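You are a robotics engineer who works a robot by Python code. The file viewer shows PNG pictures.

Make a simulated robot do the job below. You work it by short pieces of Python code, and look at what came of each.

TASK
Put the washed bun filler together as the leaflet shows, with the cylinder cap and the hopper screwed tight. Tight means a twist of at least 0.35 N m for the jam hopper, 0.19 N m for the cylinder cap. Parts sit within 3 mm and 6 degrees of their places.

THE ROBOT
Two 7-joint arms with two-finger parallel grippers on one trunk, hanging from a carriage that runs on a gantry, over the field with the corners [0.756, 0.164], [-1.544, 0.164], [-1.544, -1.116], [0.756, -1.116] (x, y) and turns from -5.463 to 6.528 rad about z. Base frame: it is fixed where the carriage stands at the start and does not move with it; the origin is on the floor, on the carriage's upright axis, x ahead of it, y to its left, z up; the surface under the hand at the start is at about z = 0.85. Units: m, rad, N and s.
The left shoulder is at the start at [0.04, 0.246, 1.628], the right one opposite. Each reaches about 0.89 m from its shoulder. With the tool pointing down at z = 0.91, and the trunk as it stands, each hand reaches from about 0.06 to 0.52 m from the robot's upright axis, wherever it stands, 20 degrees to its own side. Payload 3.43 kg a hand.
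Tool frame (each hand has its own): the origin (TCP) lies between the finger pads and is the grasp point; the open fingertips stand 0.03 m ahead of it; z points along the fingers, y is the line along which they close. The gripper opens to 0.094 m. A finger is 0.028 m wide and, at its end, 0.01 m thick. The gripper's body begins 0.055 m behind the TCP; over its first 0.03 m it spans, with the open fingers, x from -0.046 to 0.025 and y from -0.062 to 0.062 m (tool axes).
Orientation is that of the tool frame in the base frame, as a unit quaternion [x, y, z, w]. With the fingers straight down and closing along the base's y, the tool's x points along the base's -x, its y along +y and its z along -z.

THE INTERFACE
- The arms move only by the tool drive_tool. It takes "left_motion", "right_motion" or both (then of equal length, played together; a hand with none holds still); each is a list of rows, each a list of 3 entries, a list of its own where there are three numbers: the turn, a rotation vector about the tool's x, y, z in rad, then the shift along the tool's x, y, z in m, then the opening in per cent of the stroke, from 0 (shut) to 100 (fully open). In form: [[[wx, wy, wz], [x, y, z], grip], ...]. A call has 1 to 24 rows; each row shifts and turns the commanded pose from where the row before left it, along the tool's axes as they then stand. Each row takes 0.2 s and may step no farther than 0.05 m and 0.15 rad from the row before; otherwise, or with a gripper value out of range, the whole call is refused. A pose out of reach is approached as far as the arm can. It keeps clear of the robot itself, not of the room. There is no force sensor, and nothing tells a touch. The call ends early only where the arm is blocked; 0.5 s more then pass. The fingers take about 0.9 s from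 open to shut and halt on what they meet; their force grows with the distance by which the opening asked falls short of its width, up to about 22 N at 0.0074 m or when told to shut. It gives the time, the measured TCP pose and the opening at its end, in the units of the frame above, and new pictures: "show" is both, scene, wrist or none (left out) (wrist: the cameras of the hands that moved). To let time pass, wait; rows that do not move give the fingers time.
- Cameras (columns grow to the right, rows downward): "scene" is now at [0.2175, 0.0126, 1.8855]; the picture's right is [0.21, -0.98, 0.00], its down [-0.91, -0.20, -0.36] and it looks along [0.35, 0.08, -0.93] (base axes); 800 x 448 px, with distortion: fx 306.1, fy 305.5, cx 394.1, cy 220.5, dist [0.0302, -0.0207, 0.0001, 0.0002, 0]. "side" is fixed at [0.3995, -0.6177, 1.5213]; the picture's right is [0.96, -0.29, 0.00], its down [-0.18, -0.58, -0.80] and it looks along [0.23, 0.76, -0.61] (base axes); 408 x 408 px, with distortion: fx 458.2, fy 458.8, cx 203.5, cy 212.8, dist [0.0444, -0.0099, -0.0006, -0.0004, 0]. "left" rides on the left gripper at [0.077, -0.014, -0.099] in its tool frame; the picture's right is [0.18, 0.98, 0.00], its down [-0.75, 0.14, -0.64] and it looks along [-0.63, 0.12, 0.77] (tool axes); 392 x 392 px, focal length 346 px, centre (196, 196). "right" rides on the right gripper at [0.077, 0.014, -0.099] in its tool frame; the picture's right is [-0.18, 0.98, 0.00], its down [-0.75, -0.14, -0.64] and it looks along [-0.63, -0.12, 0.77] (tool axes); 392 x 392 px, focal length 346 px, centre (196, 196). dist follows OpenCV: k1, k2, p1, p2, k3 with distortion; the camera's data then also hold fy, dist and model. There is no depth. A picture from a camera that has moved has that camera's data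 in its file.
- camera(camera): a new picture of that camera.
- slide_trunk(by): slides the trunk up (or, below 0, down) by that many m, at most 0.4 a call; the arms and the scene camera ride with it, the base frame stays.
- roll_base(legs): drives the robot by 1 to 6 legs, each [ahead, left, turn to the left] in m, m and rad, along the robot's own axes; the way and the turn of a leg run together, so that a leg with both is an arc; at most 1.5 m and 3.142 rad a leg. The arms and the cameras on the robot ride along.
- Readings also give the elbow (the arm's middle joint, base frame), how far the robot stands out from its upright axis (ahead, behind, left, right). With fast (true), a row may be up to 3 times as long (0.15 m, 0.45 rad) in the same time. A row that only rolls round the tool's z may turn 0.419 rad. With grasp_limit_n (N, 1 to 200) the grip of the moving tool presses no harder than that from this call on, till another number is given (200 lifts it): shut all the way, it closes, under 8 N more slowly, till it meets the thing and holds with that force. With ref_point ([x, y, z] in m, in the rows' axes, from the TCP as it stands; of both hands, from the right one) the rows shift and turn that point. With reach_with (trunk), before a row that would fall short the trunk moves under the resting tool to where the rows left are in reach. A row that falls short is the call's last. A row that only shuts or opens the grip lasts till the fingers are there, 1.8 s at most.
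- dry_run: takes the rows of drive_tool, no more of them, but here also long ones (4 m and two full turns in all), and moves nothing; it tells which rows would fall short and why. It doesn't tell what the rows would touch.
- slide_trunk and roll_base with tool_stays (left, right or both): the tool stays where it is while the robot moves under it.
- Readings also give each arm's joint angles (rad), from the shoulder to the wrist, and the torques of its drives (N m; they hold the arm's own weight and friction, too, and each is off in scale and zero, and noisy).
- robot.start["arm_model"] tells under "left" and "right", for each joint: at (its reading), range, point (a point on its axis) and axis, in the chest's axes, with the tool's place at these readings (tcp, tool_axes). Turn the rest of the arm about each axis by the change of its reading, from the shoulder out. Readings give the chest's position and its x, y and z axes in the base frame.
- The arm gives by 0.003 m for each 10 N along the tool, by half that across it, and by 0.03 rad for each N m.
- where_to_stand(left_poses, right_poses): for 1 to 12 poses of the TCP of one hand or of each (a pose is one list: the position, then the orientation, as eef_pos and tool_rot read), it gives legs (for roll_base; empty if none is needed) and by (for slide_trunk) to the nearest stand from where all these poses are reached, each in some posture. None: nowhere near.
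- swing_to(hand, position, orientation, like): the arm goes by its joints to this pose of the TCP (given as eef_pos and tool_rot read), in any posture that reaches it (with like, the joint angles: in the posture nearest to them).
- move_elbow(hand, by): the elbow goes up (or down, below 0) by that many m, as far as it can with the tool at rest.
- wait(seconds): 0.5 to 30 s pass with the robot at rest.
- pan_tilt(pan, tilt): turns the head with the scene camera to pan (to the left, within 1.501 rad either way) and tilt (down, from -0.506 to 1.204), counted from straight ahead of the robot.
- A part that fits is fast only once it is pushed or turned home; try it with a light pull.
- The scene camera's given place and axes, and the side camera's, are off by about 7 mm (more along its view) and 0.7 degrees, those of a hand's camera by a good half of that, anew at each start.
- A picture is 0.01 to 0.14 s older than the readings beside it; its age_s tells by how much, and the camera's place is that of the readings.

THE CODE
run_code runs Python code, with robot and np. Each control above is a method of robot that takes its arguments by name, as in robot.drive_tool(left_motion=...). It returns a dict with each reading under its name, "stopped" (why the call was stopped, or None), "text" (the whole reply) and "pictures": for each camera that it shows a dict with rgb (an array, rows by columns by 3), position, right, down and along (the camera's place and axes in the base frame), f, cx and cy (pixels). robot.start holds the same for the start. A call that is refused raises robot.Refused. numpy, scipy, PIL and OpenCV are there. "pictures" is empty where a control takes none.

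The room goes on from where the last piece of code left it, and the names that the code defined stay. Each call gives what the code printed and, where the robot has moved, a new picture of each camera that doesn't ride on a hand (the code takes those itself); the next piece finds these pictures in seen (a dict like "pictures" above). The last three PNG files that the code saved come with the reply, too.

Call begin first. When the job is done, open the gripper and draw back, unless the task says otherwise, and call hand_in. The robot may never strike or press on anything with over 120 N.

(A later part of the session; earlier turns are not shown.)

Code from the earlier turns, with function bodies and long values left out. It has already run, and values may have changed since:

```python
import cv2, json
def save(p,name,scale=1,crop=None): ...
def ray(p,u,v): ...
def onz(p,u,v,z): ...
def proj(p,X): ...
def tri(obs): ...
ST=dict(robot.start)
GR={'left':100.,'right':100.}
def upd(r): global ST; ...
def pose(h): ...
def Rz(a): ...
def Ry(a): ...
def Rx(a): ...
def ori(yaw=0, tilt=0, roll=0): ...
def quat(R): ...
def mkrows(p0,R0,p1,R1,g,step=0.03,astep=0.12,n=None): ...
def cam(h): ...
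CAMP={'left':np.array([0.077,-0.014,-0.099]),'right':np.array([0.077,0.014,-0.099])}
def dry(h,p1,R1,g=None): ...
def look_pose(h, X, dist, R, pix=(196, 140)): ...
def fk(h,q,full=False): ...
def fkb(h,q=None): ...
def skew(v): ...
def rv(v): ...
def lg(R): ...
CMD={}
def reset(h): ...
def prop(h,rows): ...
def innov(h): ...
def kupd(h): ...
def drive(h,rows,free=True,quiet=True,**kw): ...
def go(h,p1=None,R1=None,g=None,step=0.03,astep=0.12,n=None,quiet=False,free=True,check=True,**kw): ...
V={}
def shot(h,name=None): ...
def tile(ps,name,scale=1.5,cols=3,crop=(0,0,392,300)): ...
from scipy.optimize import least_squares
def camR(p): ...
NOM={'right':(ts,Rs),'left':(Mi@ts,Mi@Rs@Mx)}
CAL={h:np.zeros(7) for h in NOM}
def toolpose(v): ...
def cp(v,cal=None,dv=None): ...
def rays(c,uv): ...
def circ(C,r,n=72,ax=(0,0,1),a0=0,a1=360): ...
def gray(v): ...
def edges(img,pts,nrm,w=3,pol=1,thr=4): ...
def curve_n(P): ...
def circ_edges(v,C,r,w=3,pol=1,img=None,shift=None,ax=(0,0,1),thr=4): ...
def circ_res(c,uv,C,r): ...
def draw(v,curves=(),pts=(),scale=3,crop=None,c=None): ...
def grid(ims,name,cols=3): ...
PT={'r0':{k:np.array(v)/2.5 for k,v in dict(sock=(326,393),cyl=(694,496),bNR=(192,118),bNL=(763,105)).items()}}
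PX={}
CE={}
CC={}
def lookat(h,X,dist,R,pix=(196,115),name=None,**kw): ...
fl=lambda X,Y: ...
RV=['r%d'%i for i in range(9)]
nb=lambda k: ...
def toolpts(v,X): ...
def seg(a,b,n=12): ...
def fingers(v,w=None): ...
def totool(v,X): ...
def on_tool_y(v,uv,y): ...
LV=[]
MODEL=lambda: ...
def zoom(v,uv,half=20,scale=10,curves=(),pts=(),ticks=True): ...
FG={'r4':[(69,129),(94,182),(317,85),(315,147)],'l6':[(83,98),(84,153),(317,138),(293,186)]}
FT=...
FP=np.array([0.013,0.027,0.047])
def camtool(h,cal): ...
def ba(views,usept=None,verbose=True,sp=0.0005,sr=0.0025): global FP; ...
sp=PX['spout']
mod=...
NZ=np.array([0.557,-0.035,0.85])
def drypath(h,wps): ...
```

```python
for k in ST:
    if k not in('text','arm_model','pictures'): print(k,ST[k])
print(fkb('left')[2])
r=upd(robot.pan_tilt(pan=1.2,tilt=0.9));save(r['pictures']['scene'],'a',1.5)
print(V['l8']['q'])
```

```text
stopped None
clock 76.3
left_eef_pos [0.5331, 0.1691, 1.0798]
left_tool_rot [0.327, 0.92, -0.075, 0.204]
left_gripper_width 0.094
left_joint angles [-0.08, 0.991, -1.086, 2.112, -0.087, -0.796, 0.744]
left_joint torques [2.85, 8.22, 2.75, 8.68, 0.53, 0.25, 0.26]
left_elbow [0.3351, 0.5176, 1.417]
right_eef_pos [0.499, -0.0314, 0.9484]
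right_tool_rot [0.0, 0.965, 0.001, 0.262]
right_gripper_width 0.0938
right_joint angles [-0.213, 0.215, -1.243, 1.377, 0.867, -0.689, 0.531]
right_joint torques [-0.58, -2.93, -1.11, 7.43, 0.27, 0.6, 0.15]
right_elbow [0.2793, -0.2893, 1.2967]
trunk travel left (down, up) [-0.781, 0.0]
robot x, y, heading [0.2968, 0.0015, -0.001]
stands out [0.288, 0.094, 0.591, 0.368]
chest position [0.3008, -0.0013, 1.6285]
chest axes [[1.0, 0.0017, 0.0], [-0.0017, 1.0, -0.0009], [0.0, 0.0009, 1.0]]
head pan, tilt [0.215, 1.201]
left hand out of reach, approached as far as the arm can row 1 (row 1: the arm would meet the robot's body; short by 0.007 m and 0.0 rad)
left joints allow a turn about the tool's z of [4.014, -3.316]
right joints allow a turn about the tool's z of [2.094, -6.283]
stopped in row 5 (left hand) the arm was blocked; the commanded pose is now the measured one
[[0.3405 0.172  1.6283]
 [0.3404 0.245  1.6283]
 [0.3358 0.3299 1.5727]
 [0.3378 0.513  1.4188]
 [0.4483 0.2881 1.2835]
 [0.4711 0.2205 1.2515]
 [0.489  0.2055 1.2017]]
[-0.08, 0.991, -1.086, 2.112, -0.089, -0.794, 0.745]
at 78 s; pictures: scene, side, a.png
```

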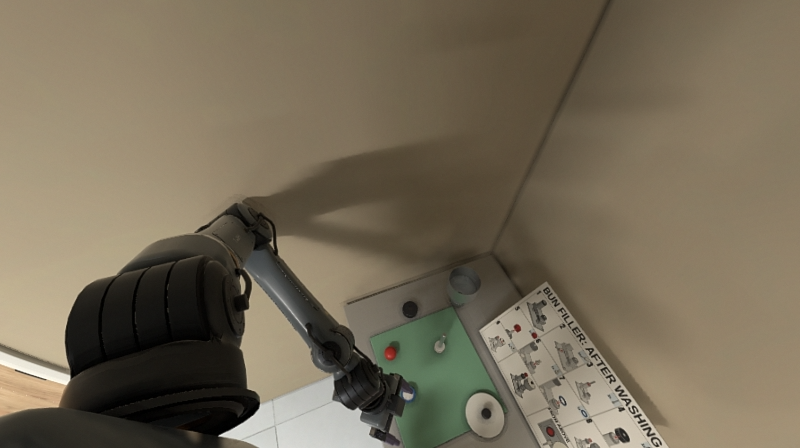

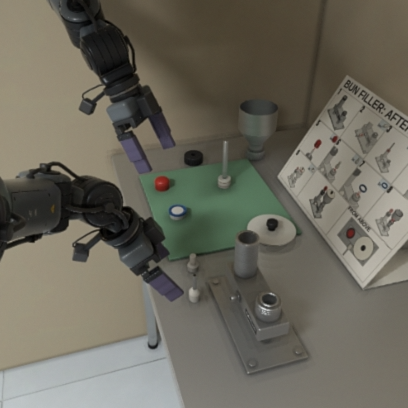

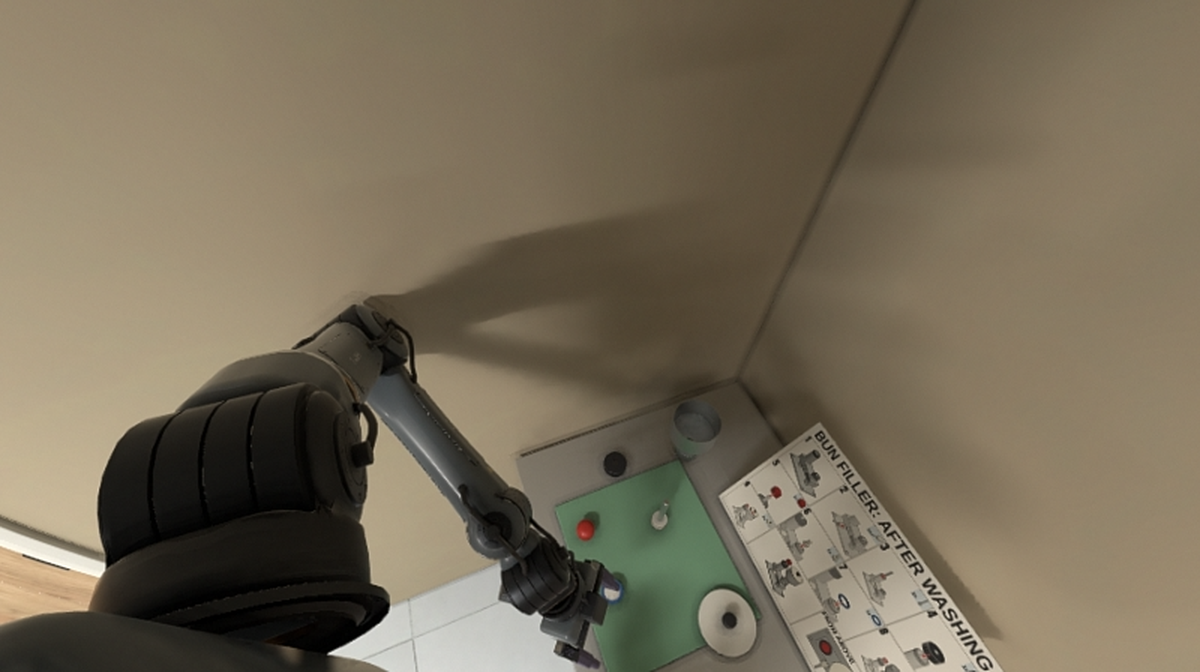

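```python
r=upd(robot.roll_base(legs=[[0,-0.11,0]]));print(r['text'])
reset('left');reset('right')
_drive=drive
def drive(h,rows,free=True,quiet=True,allow=False,**kw):
    r=_drive(h,rows,free=free,quiet=quiet,**kw)
    if r['bad'] and not allow: raise RuntimeError('move stopped or short')
    return r
r=upd(robot.pan_tilt(pan=-1.3,tilt=0.7));save(r['pictures']['scene'],'a',1.5)
r=upd(robot.pan_tilt(pan=0.4,tilt=1.2))
```

```text
clock: 79.6
left_eef_pos: [0.5327, 0.0588, 1.0791]
left_tool_rot: [0.327, 0.92, -0.075, 0.204]
left_gripper_width: 0.094
left_joint angles: [-0.08, 0.991, -1.086, 2.114, -0.087, -0.796, 0.744]
left_joint torques: [2.54, 6.74, 2.81, 8.45, 0.47, 0.3, 0.27]
left_elbow: [0.3389, 0.4062, 1.4175]
right_eef_pos: [0.4987, -0.1409, 0.9489]
right_tool_rot: [0.0, 0.965, 0.001, 0.261]
right_gripper_width: 0.0938
right_joint angles: [-0.213, 0.215, -1.243, 1.375, 0.866, -0.689, 0.531]
right_joint torques: [-0.22, -3.64, -1.05, 6.98, 0.35, 0.64, 0.18]
right_elbow: [0.2808, -0.3983, 1.294]
trunk travel left (down, up): [-0.781, 0.0]
robot x, y, heading: [0.3015, -0.1132, 0.004]
stands out: [0.288, 0.094, 0.592, 0.367]
chest position: [0.3015, -0.1111, 1.6279]
chest axes: [[1.0, 0.0017, 0.0], [-0.0017, 1.0, 0.0001], [0.0, -0.0001, 1.0]]
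head pan, tilt: [1.199, 0.901]
at 84 s; pictures: scene, side, a.png
```

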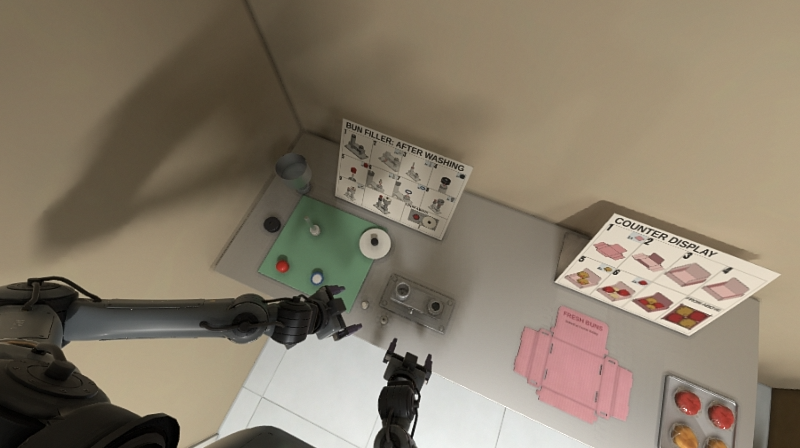

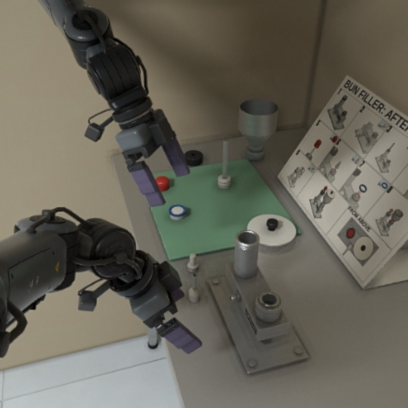

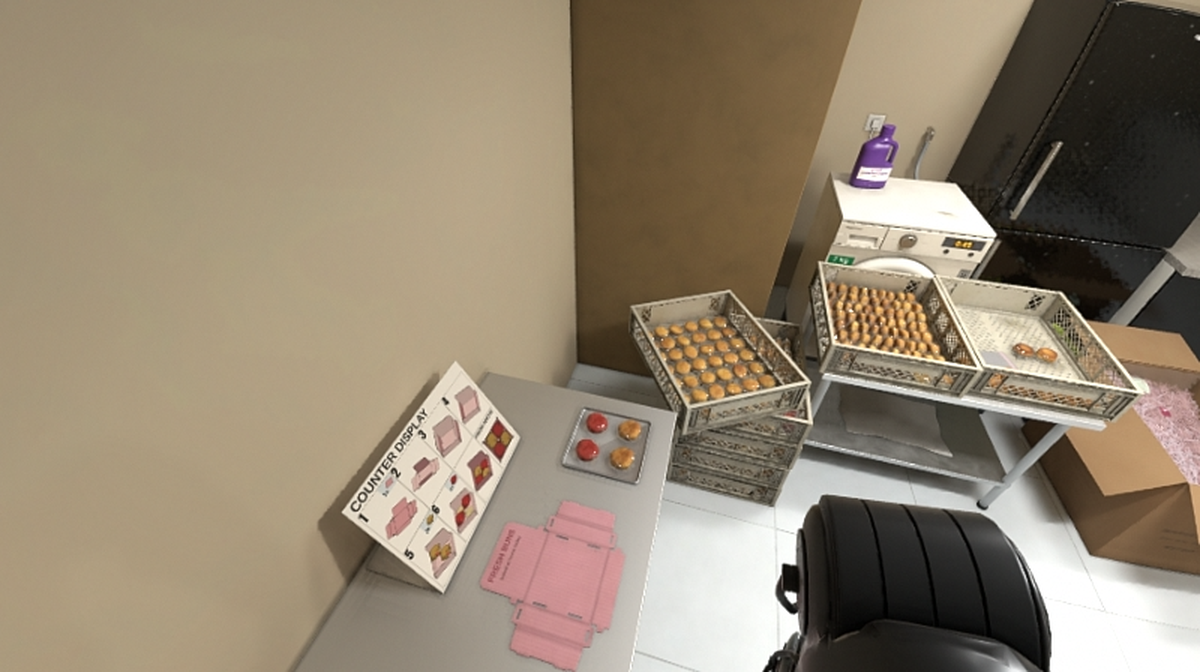

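```python
T,e=tri([(cp(V['n0']),488.5/2.5,374.5/2.5),(cp(V['n1']),506.5/2.5,403.5/2.5)]);print(T,e)
def rev(B,prof,ax=(0,0,1),n=28): return [circ(np.array(B)+np.array(ax)*z,r,n,ax) for z,r in prof]
TZ=0.851
NZP=[(0,0.0103),(0.013,0.0103),(0.021,0.0103),(0.030,0.0045),(T[2]-TZ,0.003)]
grid([zoom(V[n],proj(cp(V[n]),[T[0],T[1],0.885]),60,7,rev([T[0],T[1],TZ],NZP)) for n in('n0','n1')],'a')
for s in(1,-1):
  print('R',s,drypath('right',[([0.49,-0.035,0.95],ori(0,30),2),([0.545,-0.035,0.885],ori(0,30),2),([0.53,-0.06,0.99],ori(0,30),2),([0.53,-0.1,1.0],ori(0,45,s*90),5),([0.53,-0.1,1.0],ori(0,60,s*180),5),([0.55,-0.1,0.915],ori(0,60,180),3),([0.60,-0.1,0.915],ori(0,60,180),2)]))
```

```text
[ 0.5597 -0.0335  0.9126] [0.0003, 0.0003]
R 1 right hand would fall short: row 16, 17, 18, 19, 20, 21 (row 16: the arm would meet the robot's body; short by 0.0 m and 0.192 rad; the last pose is in reach with the trunk moved by -0.05 m; with reach_with the robot looks for a place from which the rows are in reach)
R -1 right hand would fall short: row 17, 18, 19, 20, 21 (row 17: joint 3 at its end (1 is at the shoulder); short by 0.007 m and 0.0 rad; the last pose is in reach with the trunk moved by -0.05 m; with reach_with the robot looks for a place from which the rows are in reach)
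at 84 s; pictures: scene, side, a.png
```

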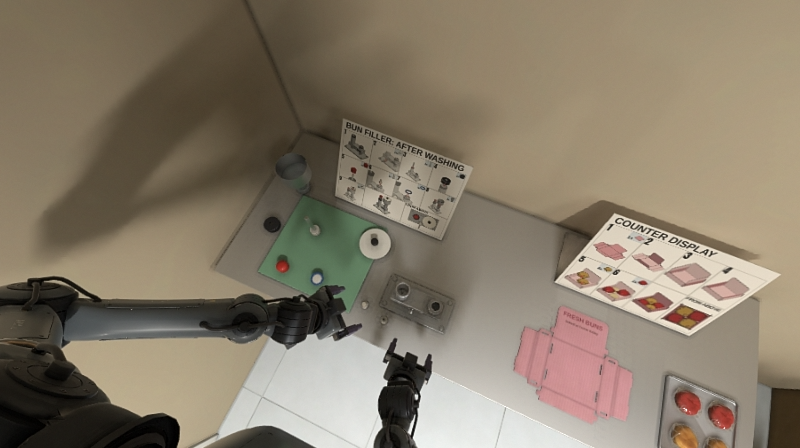

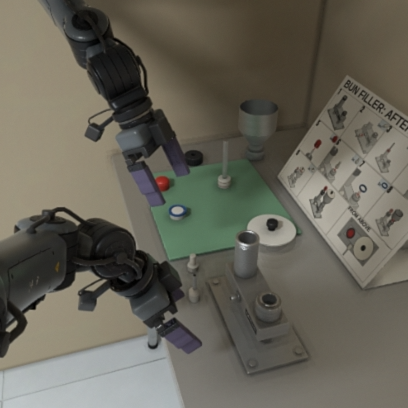

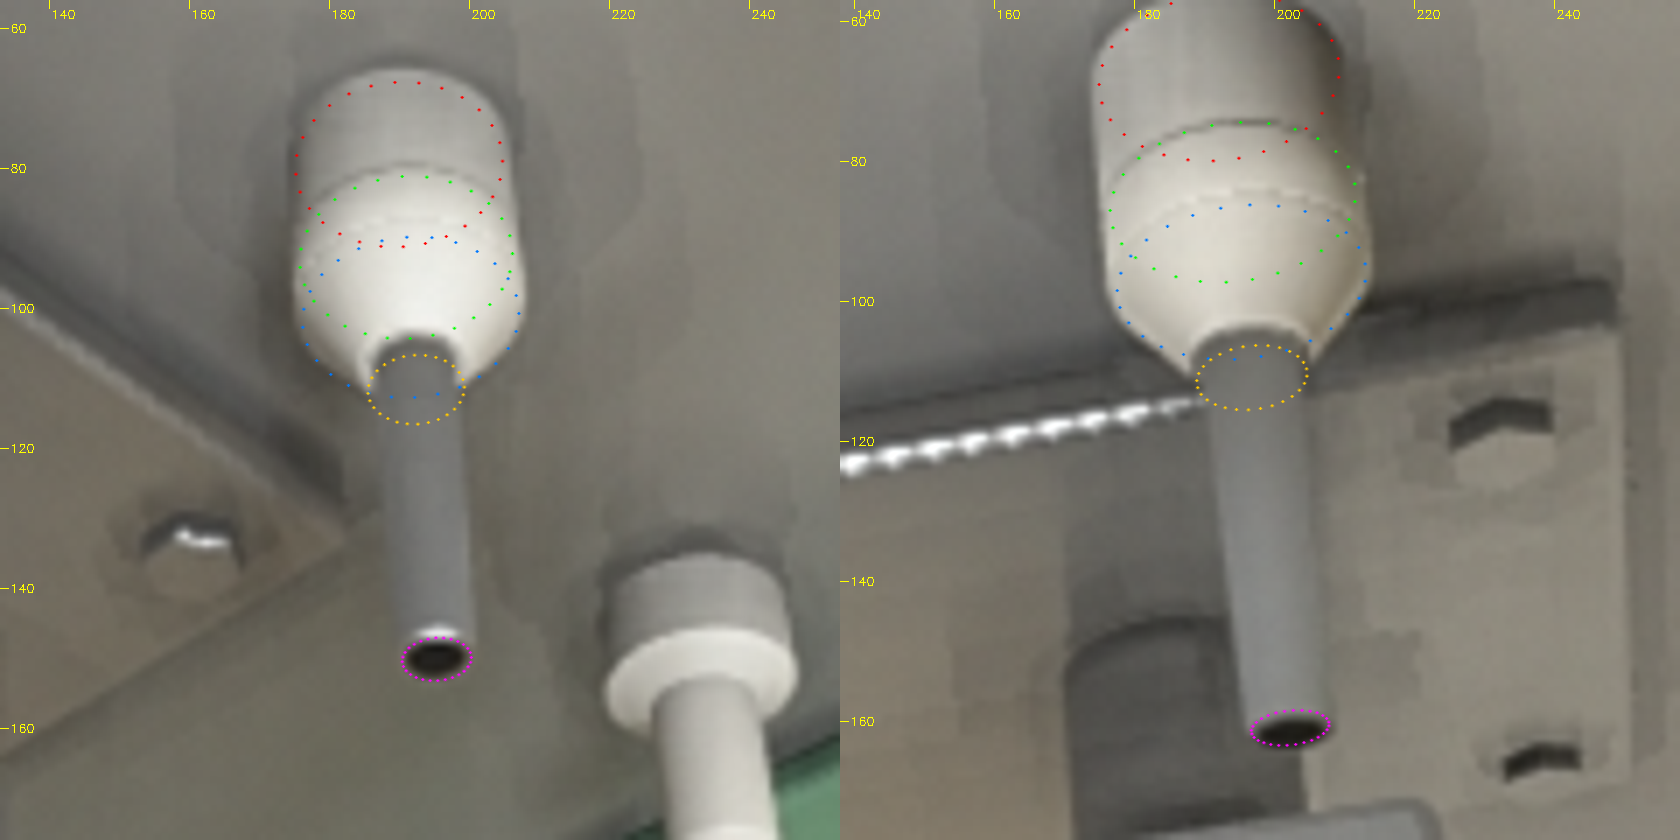

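```python
go('left',[0.55,0.20,1.09],ori(-50,25));print(ST['left_elbow'],ST['stands out'])
r=upd(robot.slide_trunk(by=-0.09,tool_stays='both'));print(r['text'])
reset('left');reset('right')
for s in(1,-1):
  print('R',s,drypath('right',[([0.49,-0.035,0.95],ori(0,30),2),([0.545,-0.035,0.885],ori(0,30),2),([0.53,-0.06,0.99],ori(0,30),2),([0.53,-0.1,1.0],ori(0,45,s*90),5),([0.53,-0.1,1.0],ori(0,60,s*180),5),([0.55,-0.1,0.915],ori(0,60,180),3),([0.60,-0.1,0.915],ori(0,60,180),2)]))
```

```text
left cmd [0.5507 0.2003 1.0902] meas-cmd mm [1.4 0.5 0.6] deg [-0.24  0.04  0.29] w 0.094 q [-0.066, 1.346, -0.993, 2.042, -0.25, -0.339, 0.784] t 85.9
[0.3504, 0.4614, 1.5245] [0.311, 0.094, 0.646, 0.367]
clock: 88.0
left_eef_pos: [0.5511, 0.2, 1.0908]
left_tool_rot: [0.41, 0.886, -0.092, 0.197]
left_gripper_width: 0.094
left_joint angles: [0.033, 1.585, -1.009, 2.304, -0.304, -0.356, 0.969]
left_joint torques: [3.65, 12.22, 4.24, 5.15, 0.77, 0.24, 0.22]
left_elbow: [0.3587, 0.4731, 1.517]
right_eef_pos: [0.4989, -0.1418, 0.9485]
right_tool_rot: [0.0, 0.965, 0.001, 0.261]
right_gripper_width: 0.0938
right_joint angles: [-0.23, 0.279, -1.311, 1.712, 1.157, -0.838, 0.216]
right_joint torques: [-0.35, -3.57, -1.11, 7.76, -0.06, 0.81, 0.23]
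right_elbow: [0.2725, -0.4204, 1.2111]
trunk travel left (down, up): [-0.691, 0.09]
robot x, y, heading: [0.3015, -0.1136, 0.004]
stands out: [0.31, 0.094, 0.656, 0.377]
chest position: [0.3012, -0.111, 1.5378]
chest axes: [[1.0, 0.0017, 0.0], [-0.0017, 1.0, 0.0], [0.0, 0.0, 1.0]]
head pan, tilt: [0.398, 1.201]
R 1 right hand would fall short: row 17, 18, 19, 20, 21 (row 17: the arm would meet the robot's body; short by 0.021 m and 0.0 rad; another posture of the arm reaches the last pose; with reach_with the robot looks for a place from which the rows are in reach)
R -1 every row is in reach
at 88 s; pictures: scene, side
```

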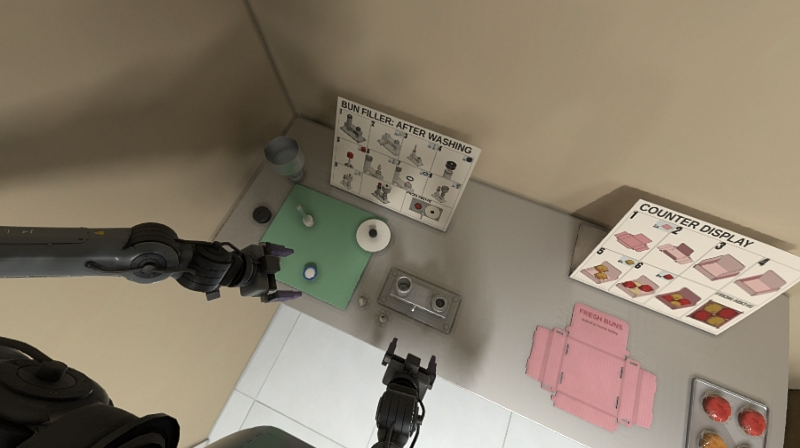

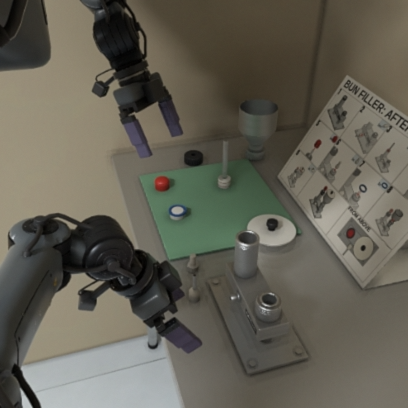

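```python
Rg=ori(0,30);NZ=np.array([0.5597,-0.0335,0.85]);NZP=[(0,0.011),(0.020,0.011),(0.029,0.0045),(0.0626,0.003)]
G=NZ+[-0.008,0,0.0345]
go('right',[0.495,-0.0335,0.95],Rg,g=55)
go('right',G-0.035*Rg[:,2],Rg,step=0.015)
p=shot('right','n2')
def fingers(v,w=None):
    w=v['w'] if w is None else w;a,z,_=FP
    return toolpts(v,np.vstack([np.vstack([seg([a,s*w/2,-.03],[a,s*w/2,z]),seg([a,s*w/2,z],[-a,s*w/2,z]),seg([-a,s*w/2,z],[-a,s*w/2,-.03])]) for s in(1,-1)]))
grid([draw(p,rev(NZ,NZP)+[fingers(p)],[],3.5)],'a')
```

```text
right cmd [ 0.4948 -0.0328  0.9501] meas-cmd mm [-0.3  1.3  0.1] deg [0.  0.2 0. ] w 0.052 q [-0.202, -0.044, -1.356, 1.415, 1.244, -0.808, 0.155] t 89.5
right cmd [ 0.5346 -0.0336  0.9146] meas-cmd mm [ 1.1 -0.2 -0.4] deg [-0.08  0.2  -0.14] w 0.052 q [-0.152, -0.065, -1.255, 1.288, 1.044, -0.789, 0.29] t 90.7
at 91 s; pictures: scene, side, a.png
```

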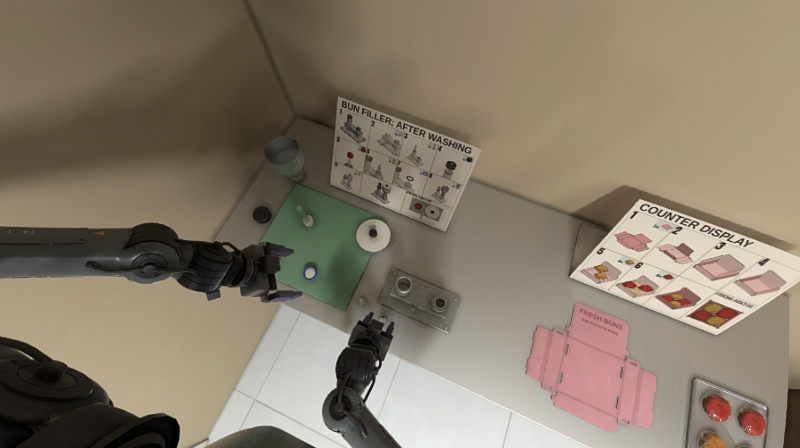

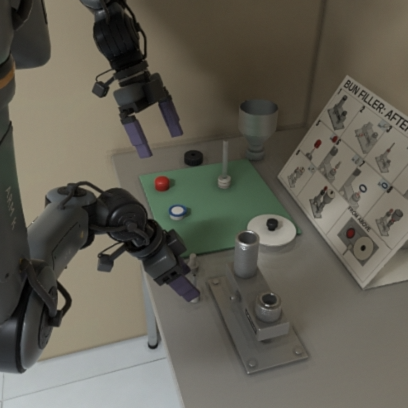

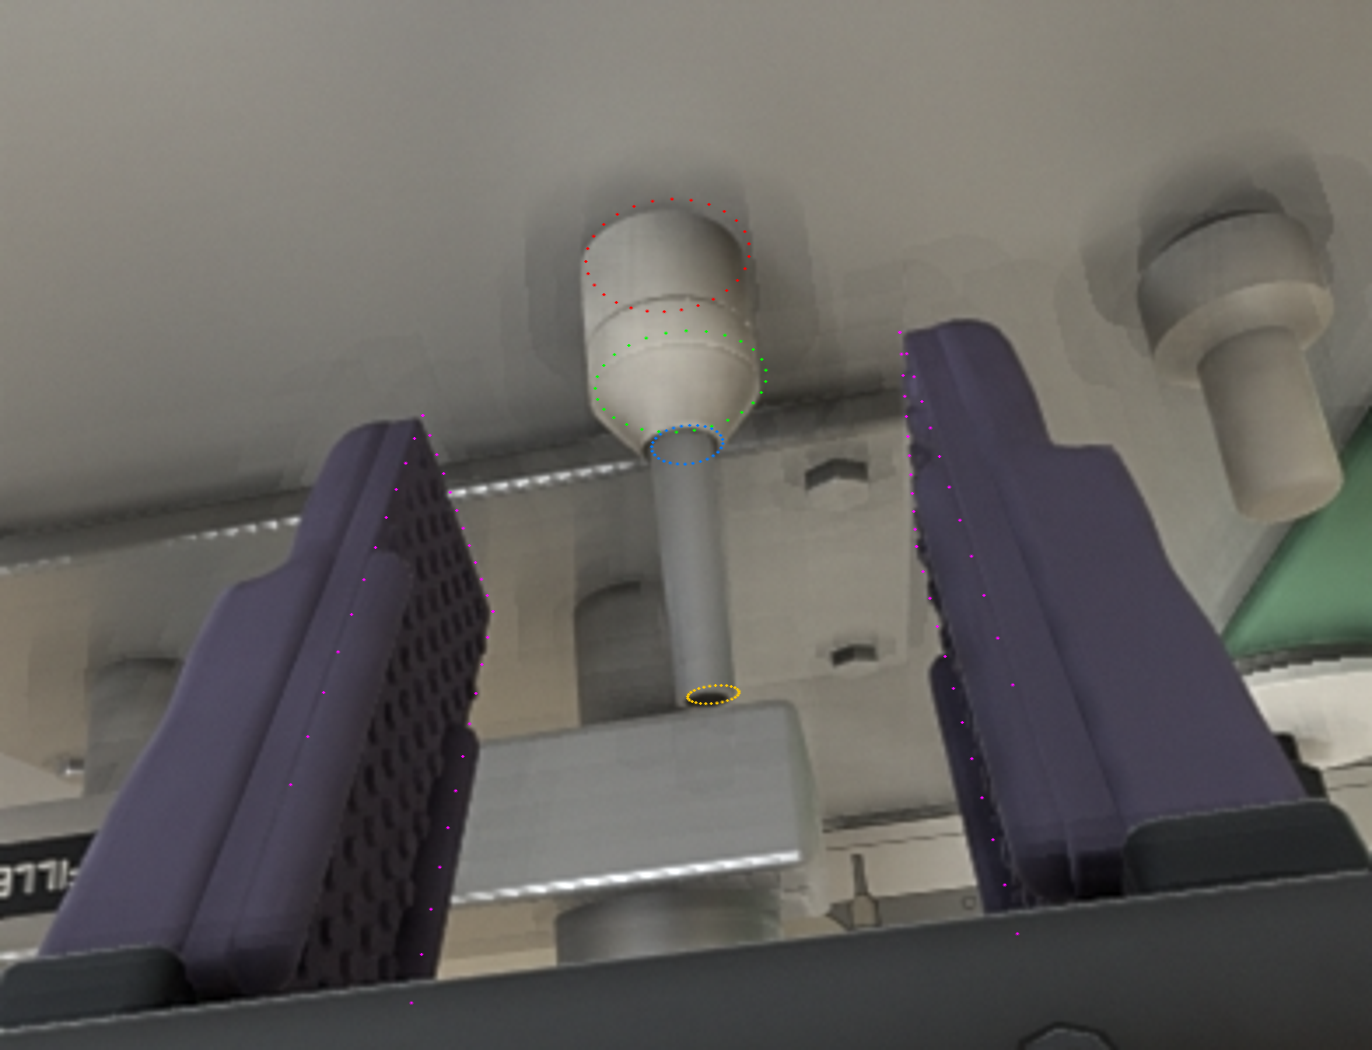

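```python
Z=[0,0,0]
def grip(h,g,lim=None,extra=1):
    kw={} if lim is None else dict(grasp_limit_n=lim)
    r=drive(h,[[Z,Z,float(g)]]*(1+extra),free=False,**kw);print(h,'width',ST[h+'_gripper_width'],'inn',np.round(r['inn'][:3]*1000,1));return r
G=NZ+[-0.008,-0.0006,0.035]
go('right',G,Rg,g=36,step=0.012)
shot('right','n3')
grip('right',0,6,4)
grip('right',0,200,2)
shot('right','n4')
go('right',G+[0,0,0.03],Rg,step=0.01)
shot('right','n5')
grid([draw(V[n],rev(NZ+[0,-0.0006,0.0005]+([0,0,0.03] if n=='n5' else np.zeros(3)),NZP),[],2.5,(90,30,300,300)) for n in('n3','n4','n5')],'a')
```

```text
right cmd [ 0.5516 -0.0339  0.885 ] meas-cmd mm [-0.3  0.6  0. ] deg [-0.08  0.2  -0.14] w 0.0338 q [-0.115, -0.087, -1.213, 1.164, 0.918, -0.747, 0.405] t 91.7
right width 0.0217 inn [-0.1  0.2 -0.1]
right width 0.0214 inn [-0.1  0.2 -0.1]
right cmd [ 0.5515 -0.034   0.915 ] meas-cmd mm [-0.6  0.4 -0.1] deg [ 0.22 -0.16  0.06] w 0.0214 q [-0.124, -0.061, -1.243, 1.286, 1.014, -0.801, 0.307] t 95.7
at 96 s; pictures: scene, side, a.png
```

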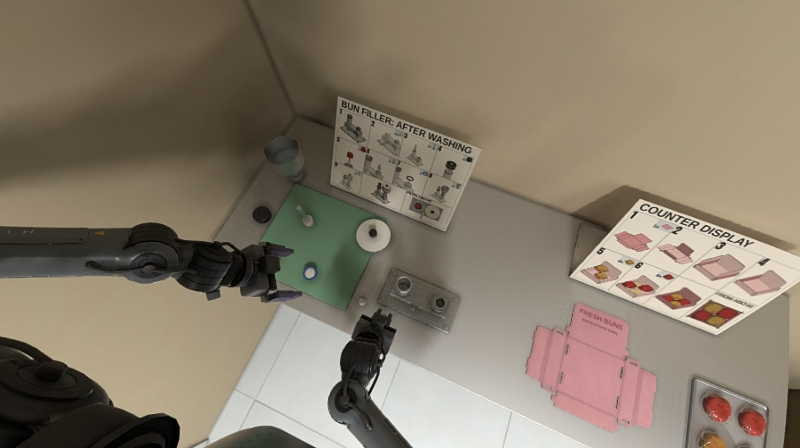

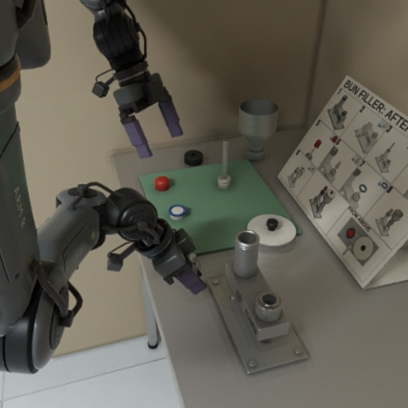

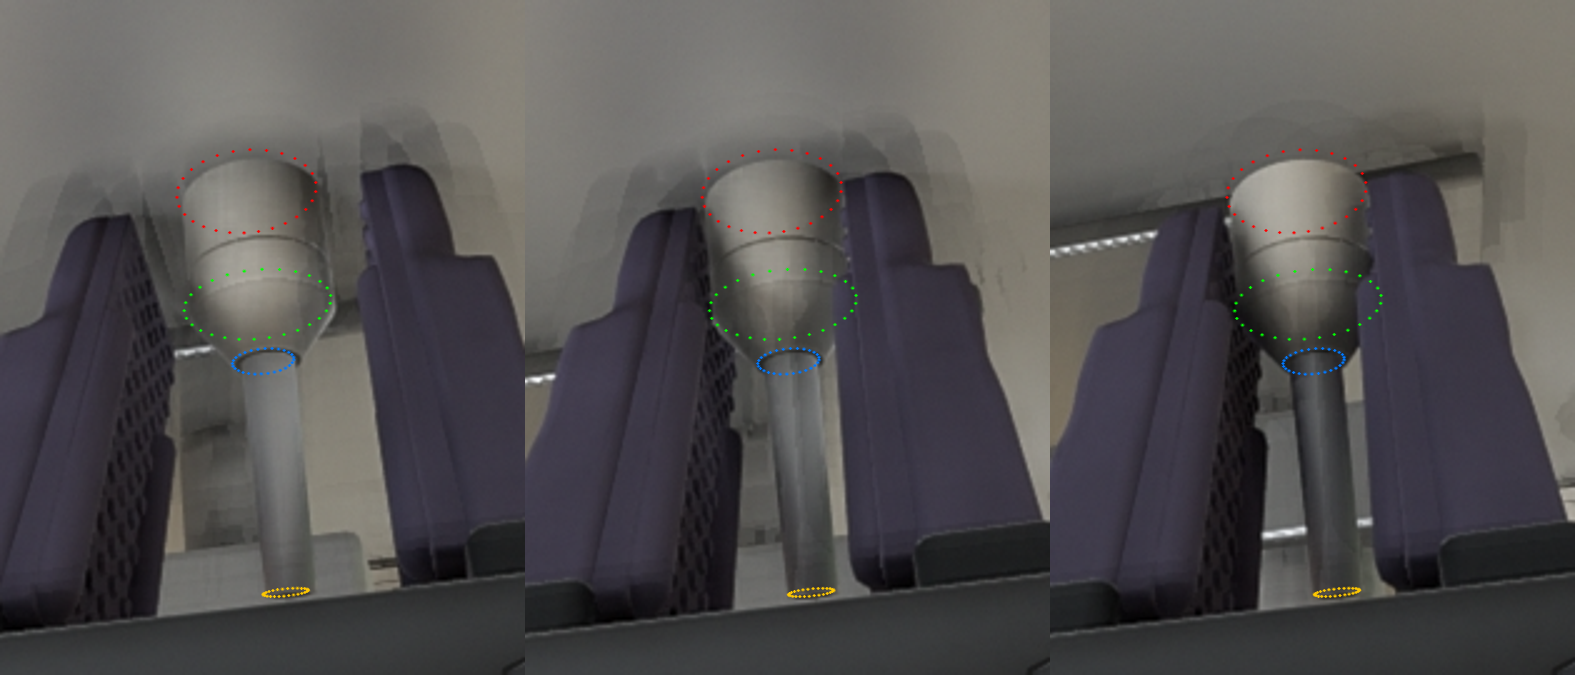

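```python
mouth_t=Rg.T@np.array([0.0082,0,-0.034]);ax_t=Rg.T@np.array([0,0,1.])
go('right',[0.53,-0.06,0.99],ori(0,30))
go('right',[0.52,-0.1,1.0],ori(0,45,-90))
Ri=ori(0,60,-180)
go('right',[0.52,-0.1,1.0],Ri)
print(Ri@ax_t,Ri@mouth_t)
SP=PX['spout'].copy()
go('right',SP+[-0.035,0,0.03]-Ri@mouth_t,Ri)
go('right',SP+[-0.015,0,0]-Ri@mouth_t,Ri,step=0.012)
R=ori(-75,42);t=look_pose('left',SP+[-0.01,0,0],0.27,R,(196,70));print(t,t+R@CAMP['left'],dry('left',t,R))
shot('right','n6');grid([draw(V['n6'],mod,[],3)],'a')
```

```text
right cmd [ 0.5301 -0.0604  0.9901] meas-cmd mm [ 0.4 -1.1  0.3] deg [ 0.22 -0.16  0.06] w 0.0214 q [-0.183, 0.017, -1.306, 1.621, 1.34, -0.871, -0.044] t 96.8
right cmd [ 0.5201 -0.0998  1.    ] meas-cmd mm [0.4 0.8 0.3] deg [ 0.24 -0.44  0.27] w 0.0214 q [-0.372, 0.115, -1.216, 1.7, 1.216, -0.454, -1.573] t 100.0
right cmd [ 0.52   -0.0998  1.    ] meas-cmd mm [-0.  1. -0.] deg [-0.04 -0.26 -0.16] w 0.0214 q [-0.349, 0.112, -1.29, 1.531, 1.269, -0.157, -2.99] t 103.3
[-1.  0.  0.] [ 0.034  -0.     -0.0082]
right cmd [ 0.5386 -0.1003  0.9442] meas-cmd mm [-0.1  1.4 -0.9] deg [0.14 0.16 0.21] w 0.0214 q [-0.295, 0.061, -1.229, 1.307, 1.166, -0.133, -2.827] t 104.1
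right cmd [ 0.5588 -0.1005  0.9148] meas-cmd mm [1.1 0.9 1.6] deg [0.14 0.16 0.21] w 0.0214 q [-0.246, 0.01, -1.187, 1.154, 1.105, -0.105, -2.74] t 105.2
[0.5649 0.008  1.0124] [0.5194 0.1237 1.0344] every row is in reach
at 105 s; pictures: scene, side, a.png
```

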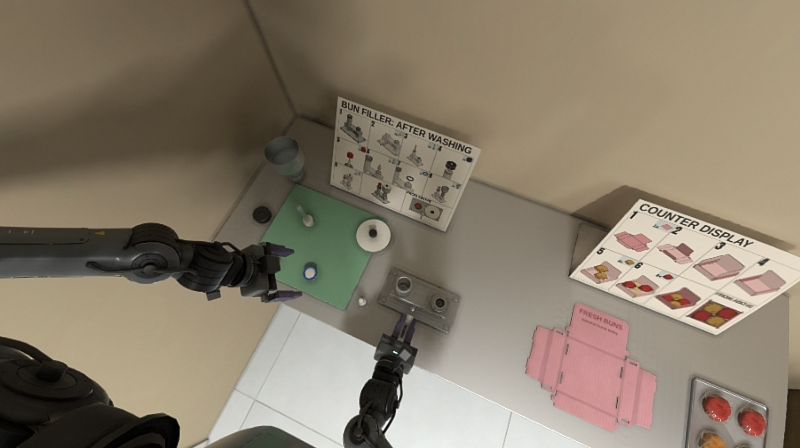

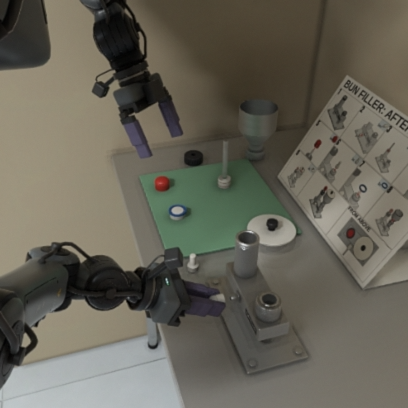

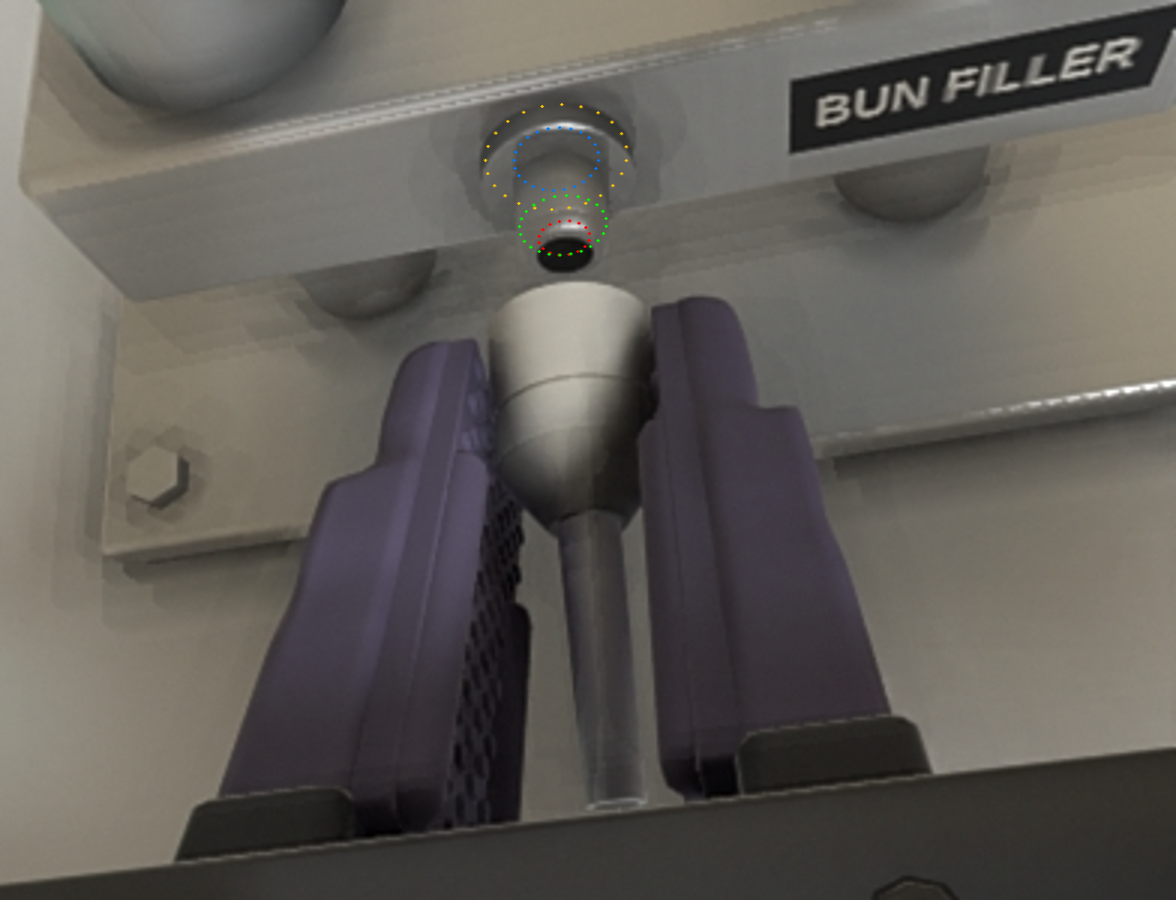

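```python
R=ori(-72,50);t=look_pose('left',SP+[-0.005,0,0],0.29,R,(196,70));print(t,t+R@CAMP['left'])
go('left',t,R);print(ST['left_elbow'])
def held(v,h,m_t,a_t,prof):
    # overlay of a part held in hand h; v: a view taken by that hand at the same time
    B=toolpts(v,m_t);A=toolpts(v,np.array(m_t)+a_t)-B
    return rev(B,prof,A)
shot('left','o0')
mod=[circ(SP,0.0035,16,(1,0,0)),circ(SP+[0.002,0,0],0.0064,24,(1,0,0)),circ(SP+[0.0125,0,0],0.0105,24,(1,0,0))]
u=proj(cp(V['o0']),SP+[-0.015,0,0])
grid([zoom(V['o0'],u,50,9,mod+held(V['n6'],'right',mouth_t,ax_t,NZP)),zoom(V['o0'],u,50,9)],'a');save(V['o0'],'b',2)
```

```text
[0.553  0.0366 1.0025] [0.501  0.1514 1.0072]
left cmd [0.5527 0.0361 1.0019] meas-cmd mm [-0.2 -1.  -0.9] deg [ 0.23  0.06 -0.24] w 0.094 q [0.003, 1.049, -1.065, 1.936, -0.25, -0.038, 0.374] t 107.1
[0.355, 0.4154, 1.3454]
at 107 s; pictures: scene, side, a.png, b.png
```

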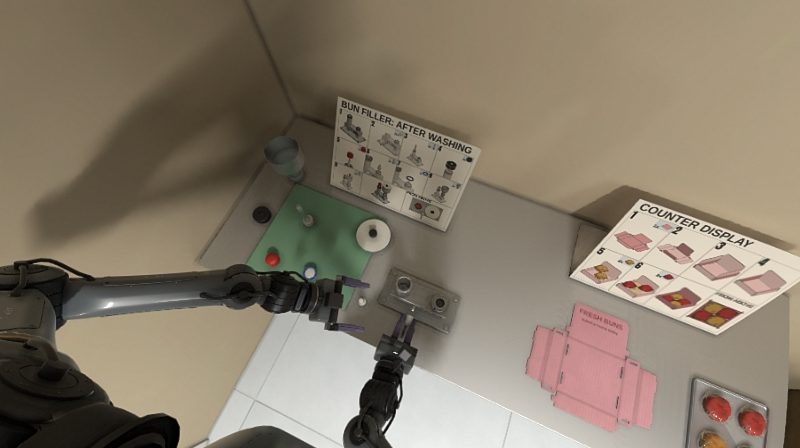

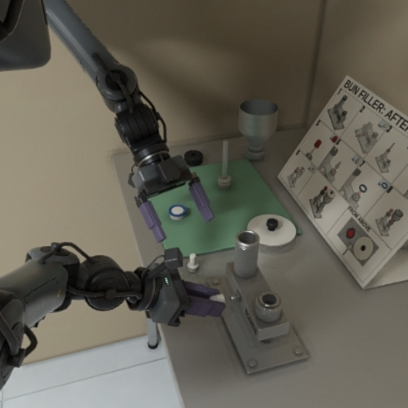

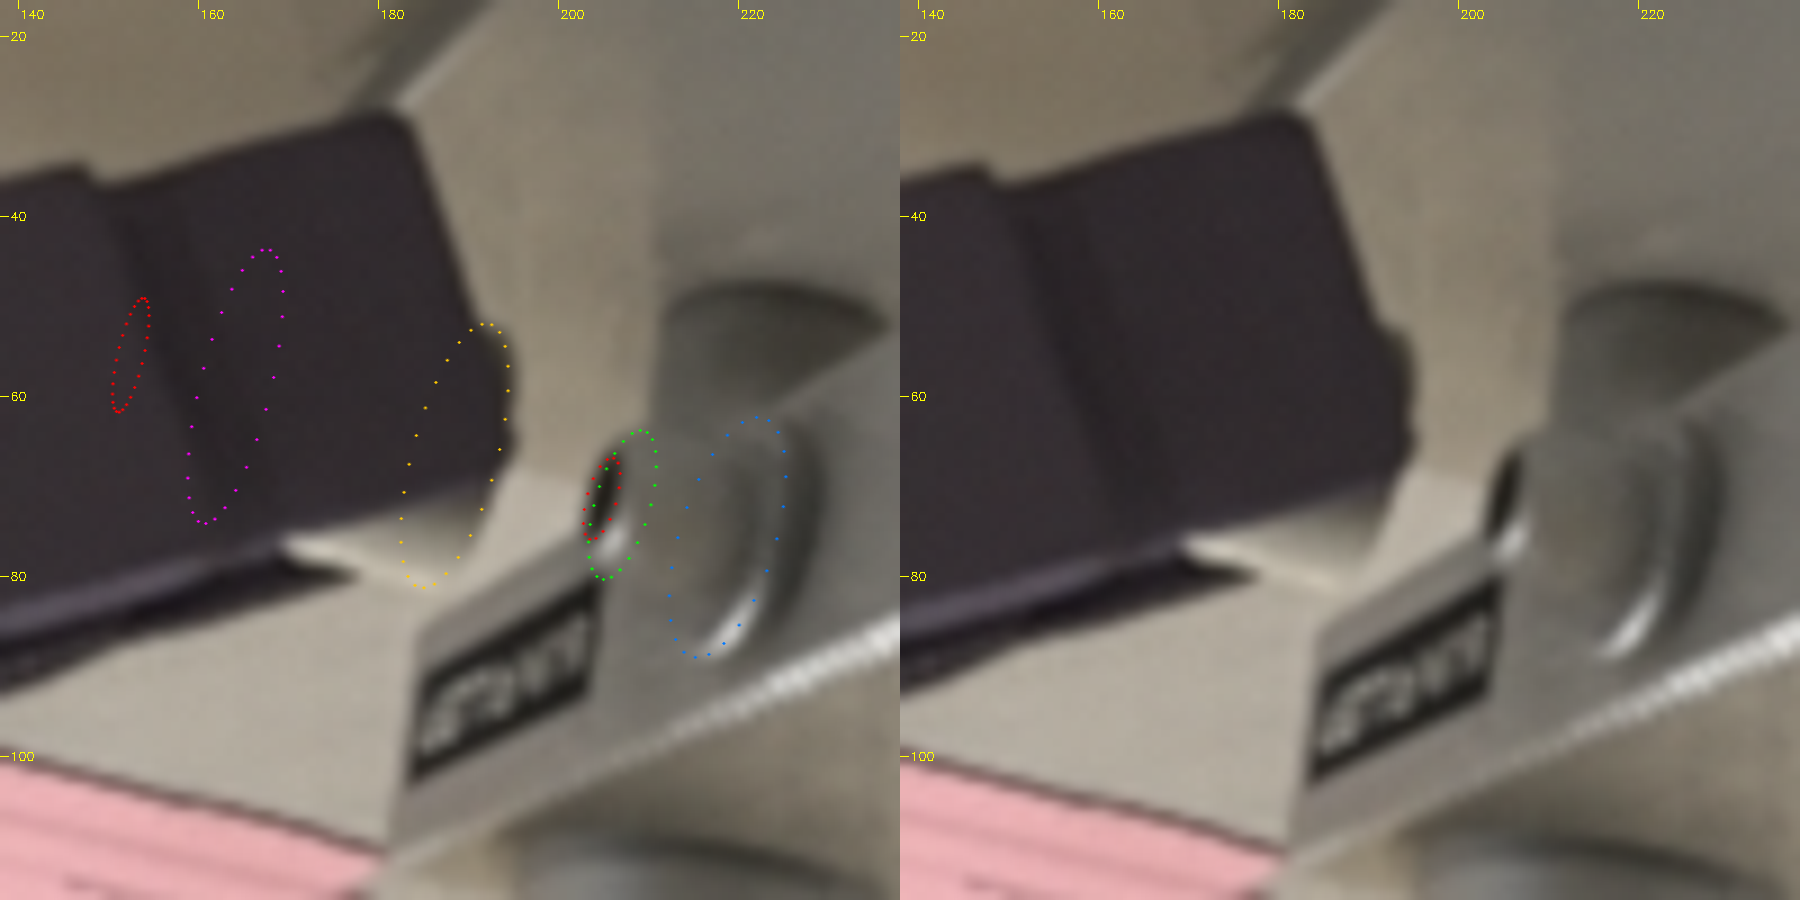

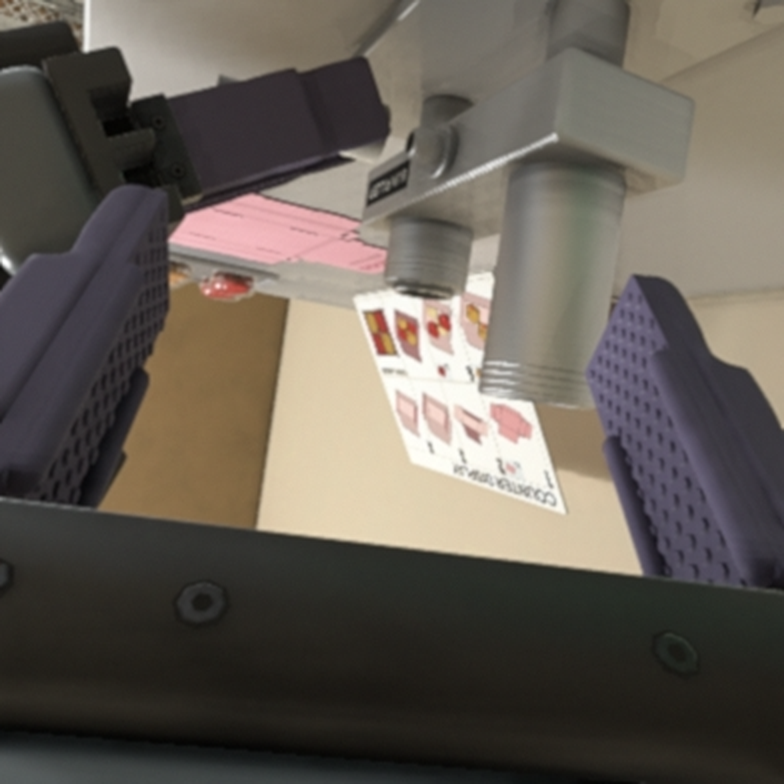

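```python
def jac(h):
    P,Rt,pts,axs=fkb(h);return np.vstack([np.cross(axs,P-pts).T,axs.T])
def tq(h,n=4):
    T=[]
    for i in range(n): T.append(upd(robot.wait(seconds=0.5))[h+'_joint torques'])
    return np.mean(T,0)
def force(h,t0,t=None):
    # force that the tool puts on the world (3-dof fit), from torque change
    t=np.array(ST[h+'_joint torques']) if t is None else t
    J=jac(h)[:3];W=1/np.array([.5,.5,.3,.3,.12,.1,.05])
    return np.linalg.lstsq(J.T*W[:,None],(t-t0)*W,rcond=None)[0]
TG=SP+[0,0,-0.001]-Ri@mouth_t
go('right',TG+[-0.004,0,0],Ri,step=0.004)
def both(a,b,X,half=40,sc=10,curves=()):
    shot('right',a);shot('left',b)
    grid([zoom(V[n],proj(cp(V[n]),X),half*(1.5 if n==a else 1).__int__() ,sc,curves) for n in(a,b)],'a')
shot('right','n7');shot('left','o1')
cv=mod+held(V['n7'],'right',mouth_t,ax_t,NZP[:2])
grid([zoom(V['n7'],proj(cp(V['n7']),SP),50,8,cv),zoom(V['o1'],proj(cp(V['o1']),SP),33,12,cv),zoom(V['n7'],proj(cp(V['n7']),SP),50,8),zoom(V['o1'],proj(cp(V['o1']),SP),33,12)],'a',2)
```

```text
right cmd [ 0.5694 -0.1009  0.9135] meas-cmd mm [-1.2 -1.   0.6] deg [-0.2  -0.   -0.11] w 0.0214 q [-0.23, 0.0, -1.176, 1.134, 1.101, -0.11, -2.742] t 108.2
at 108 s; pictures: scene, side, a.png
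```

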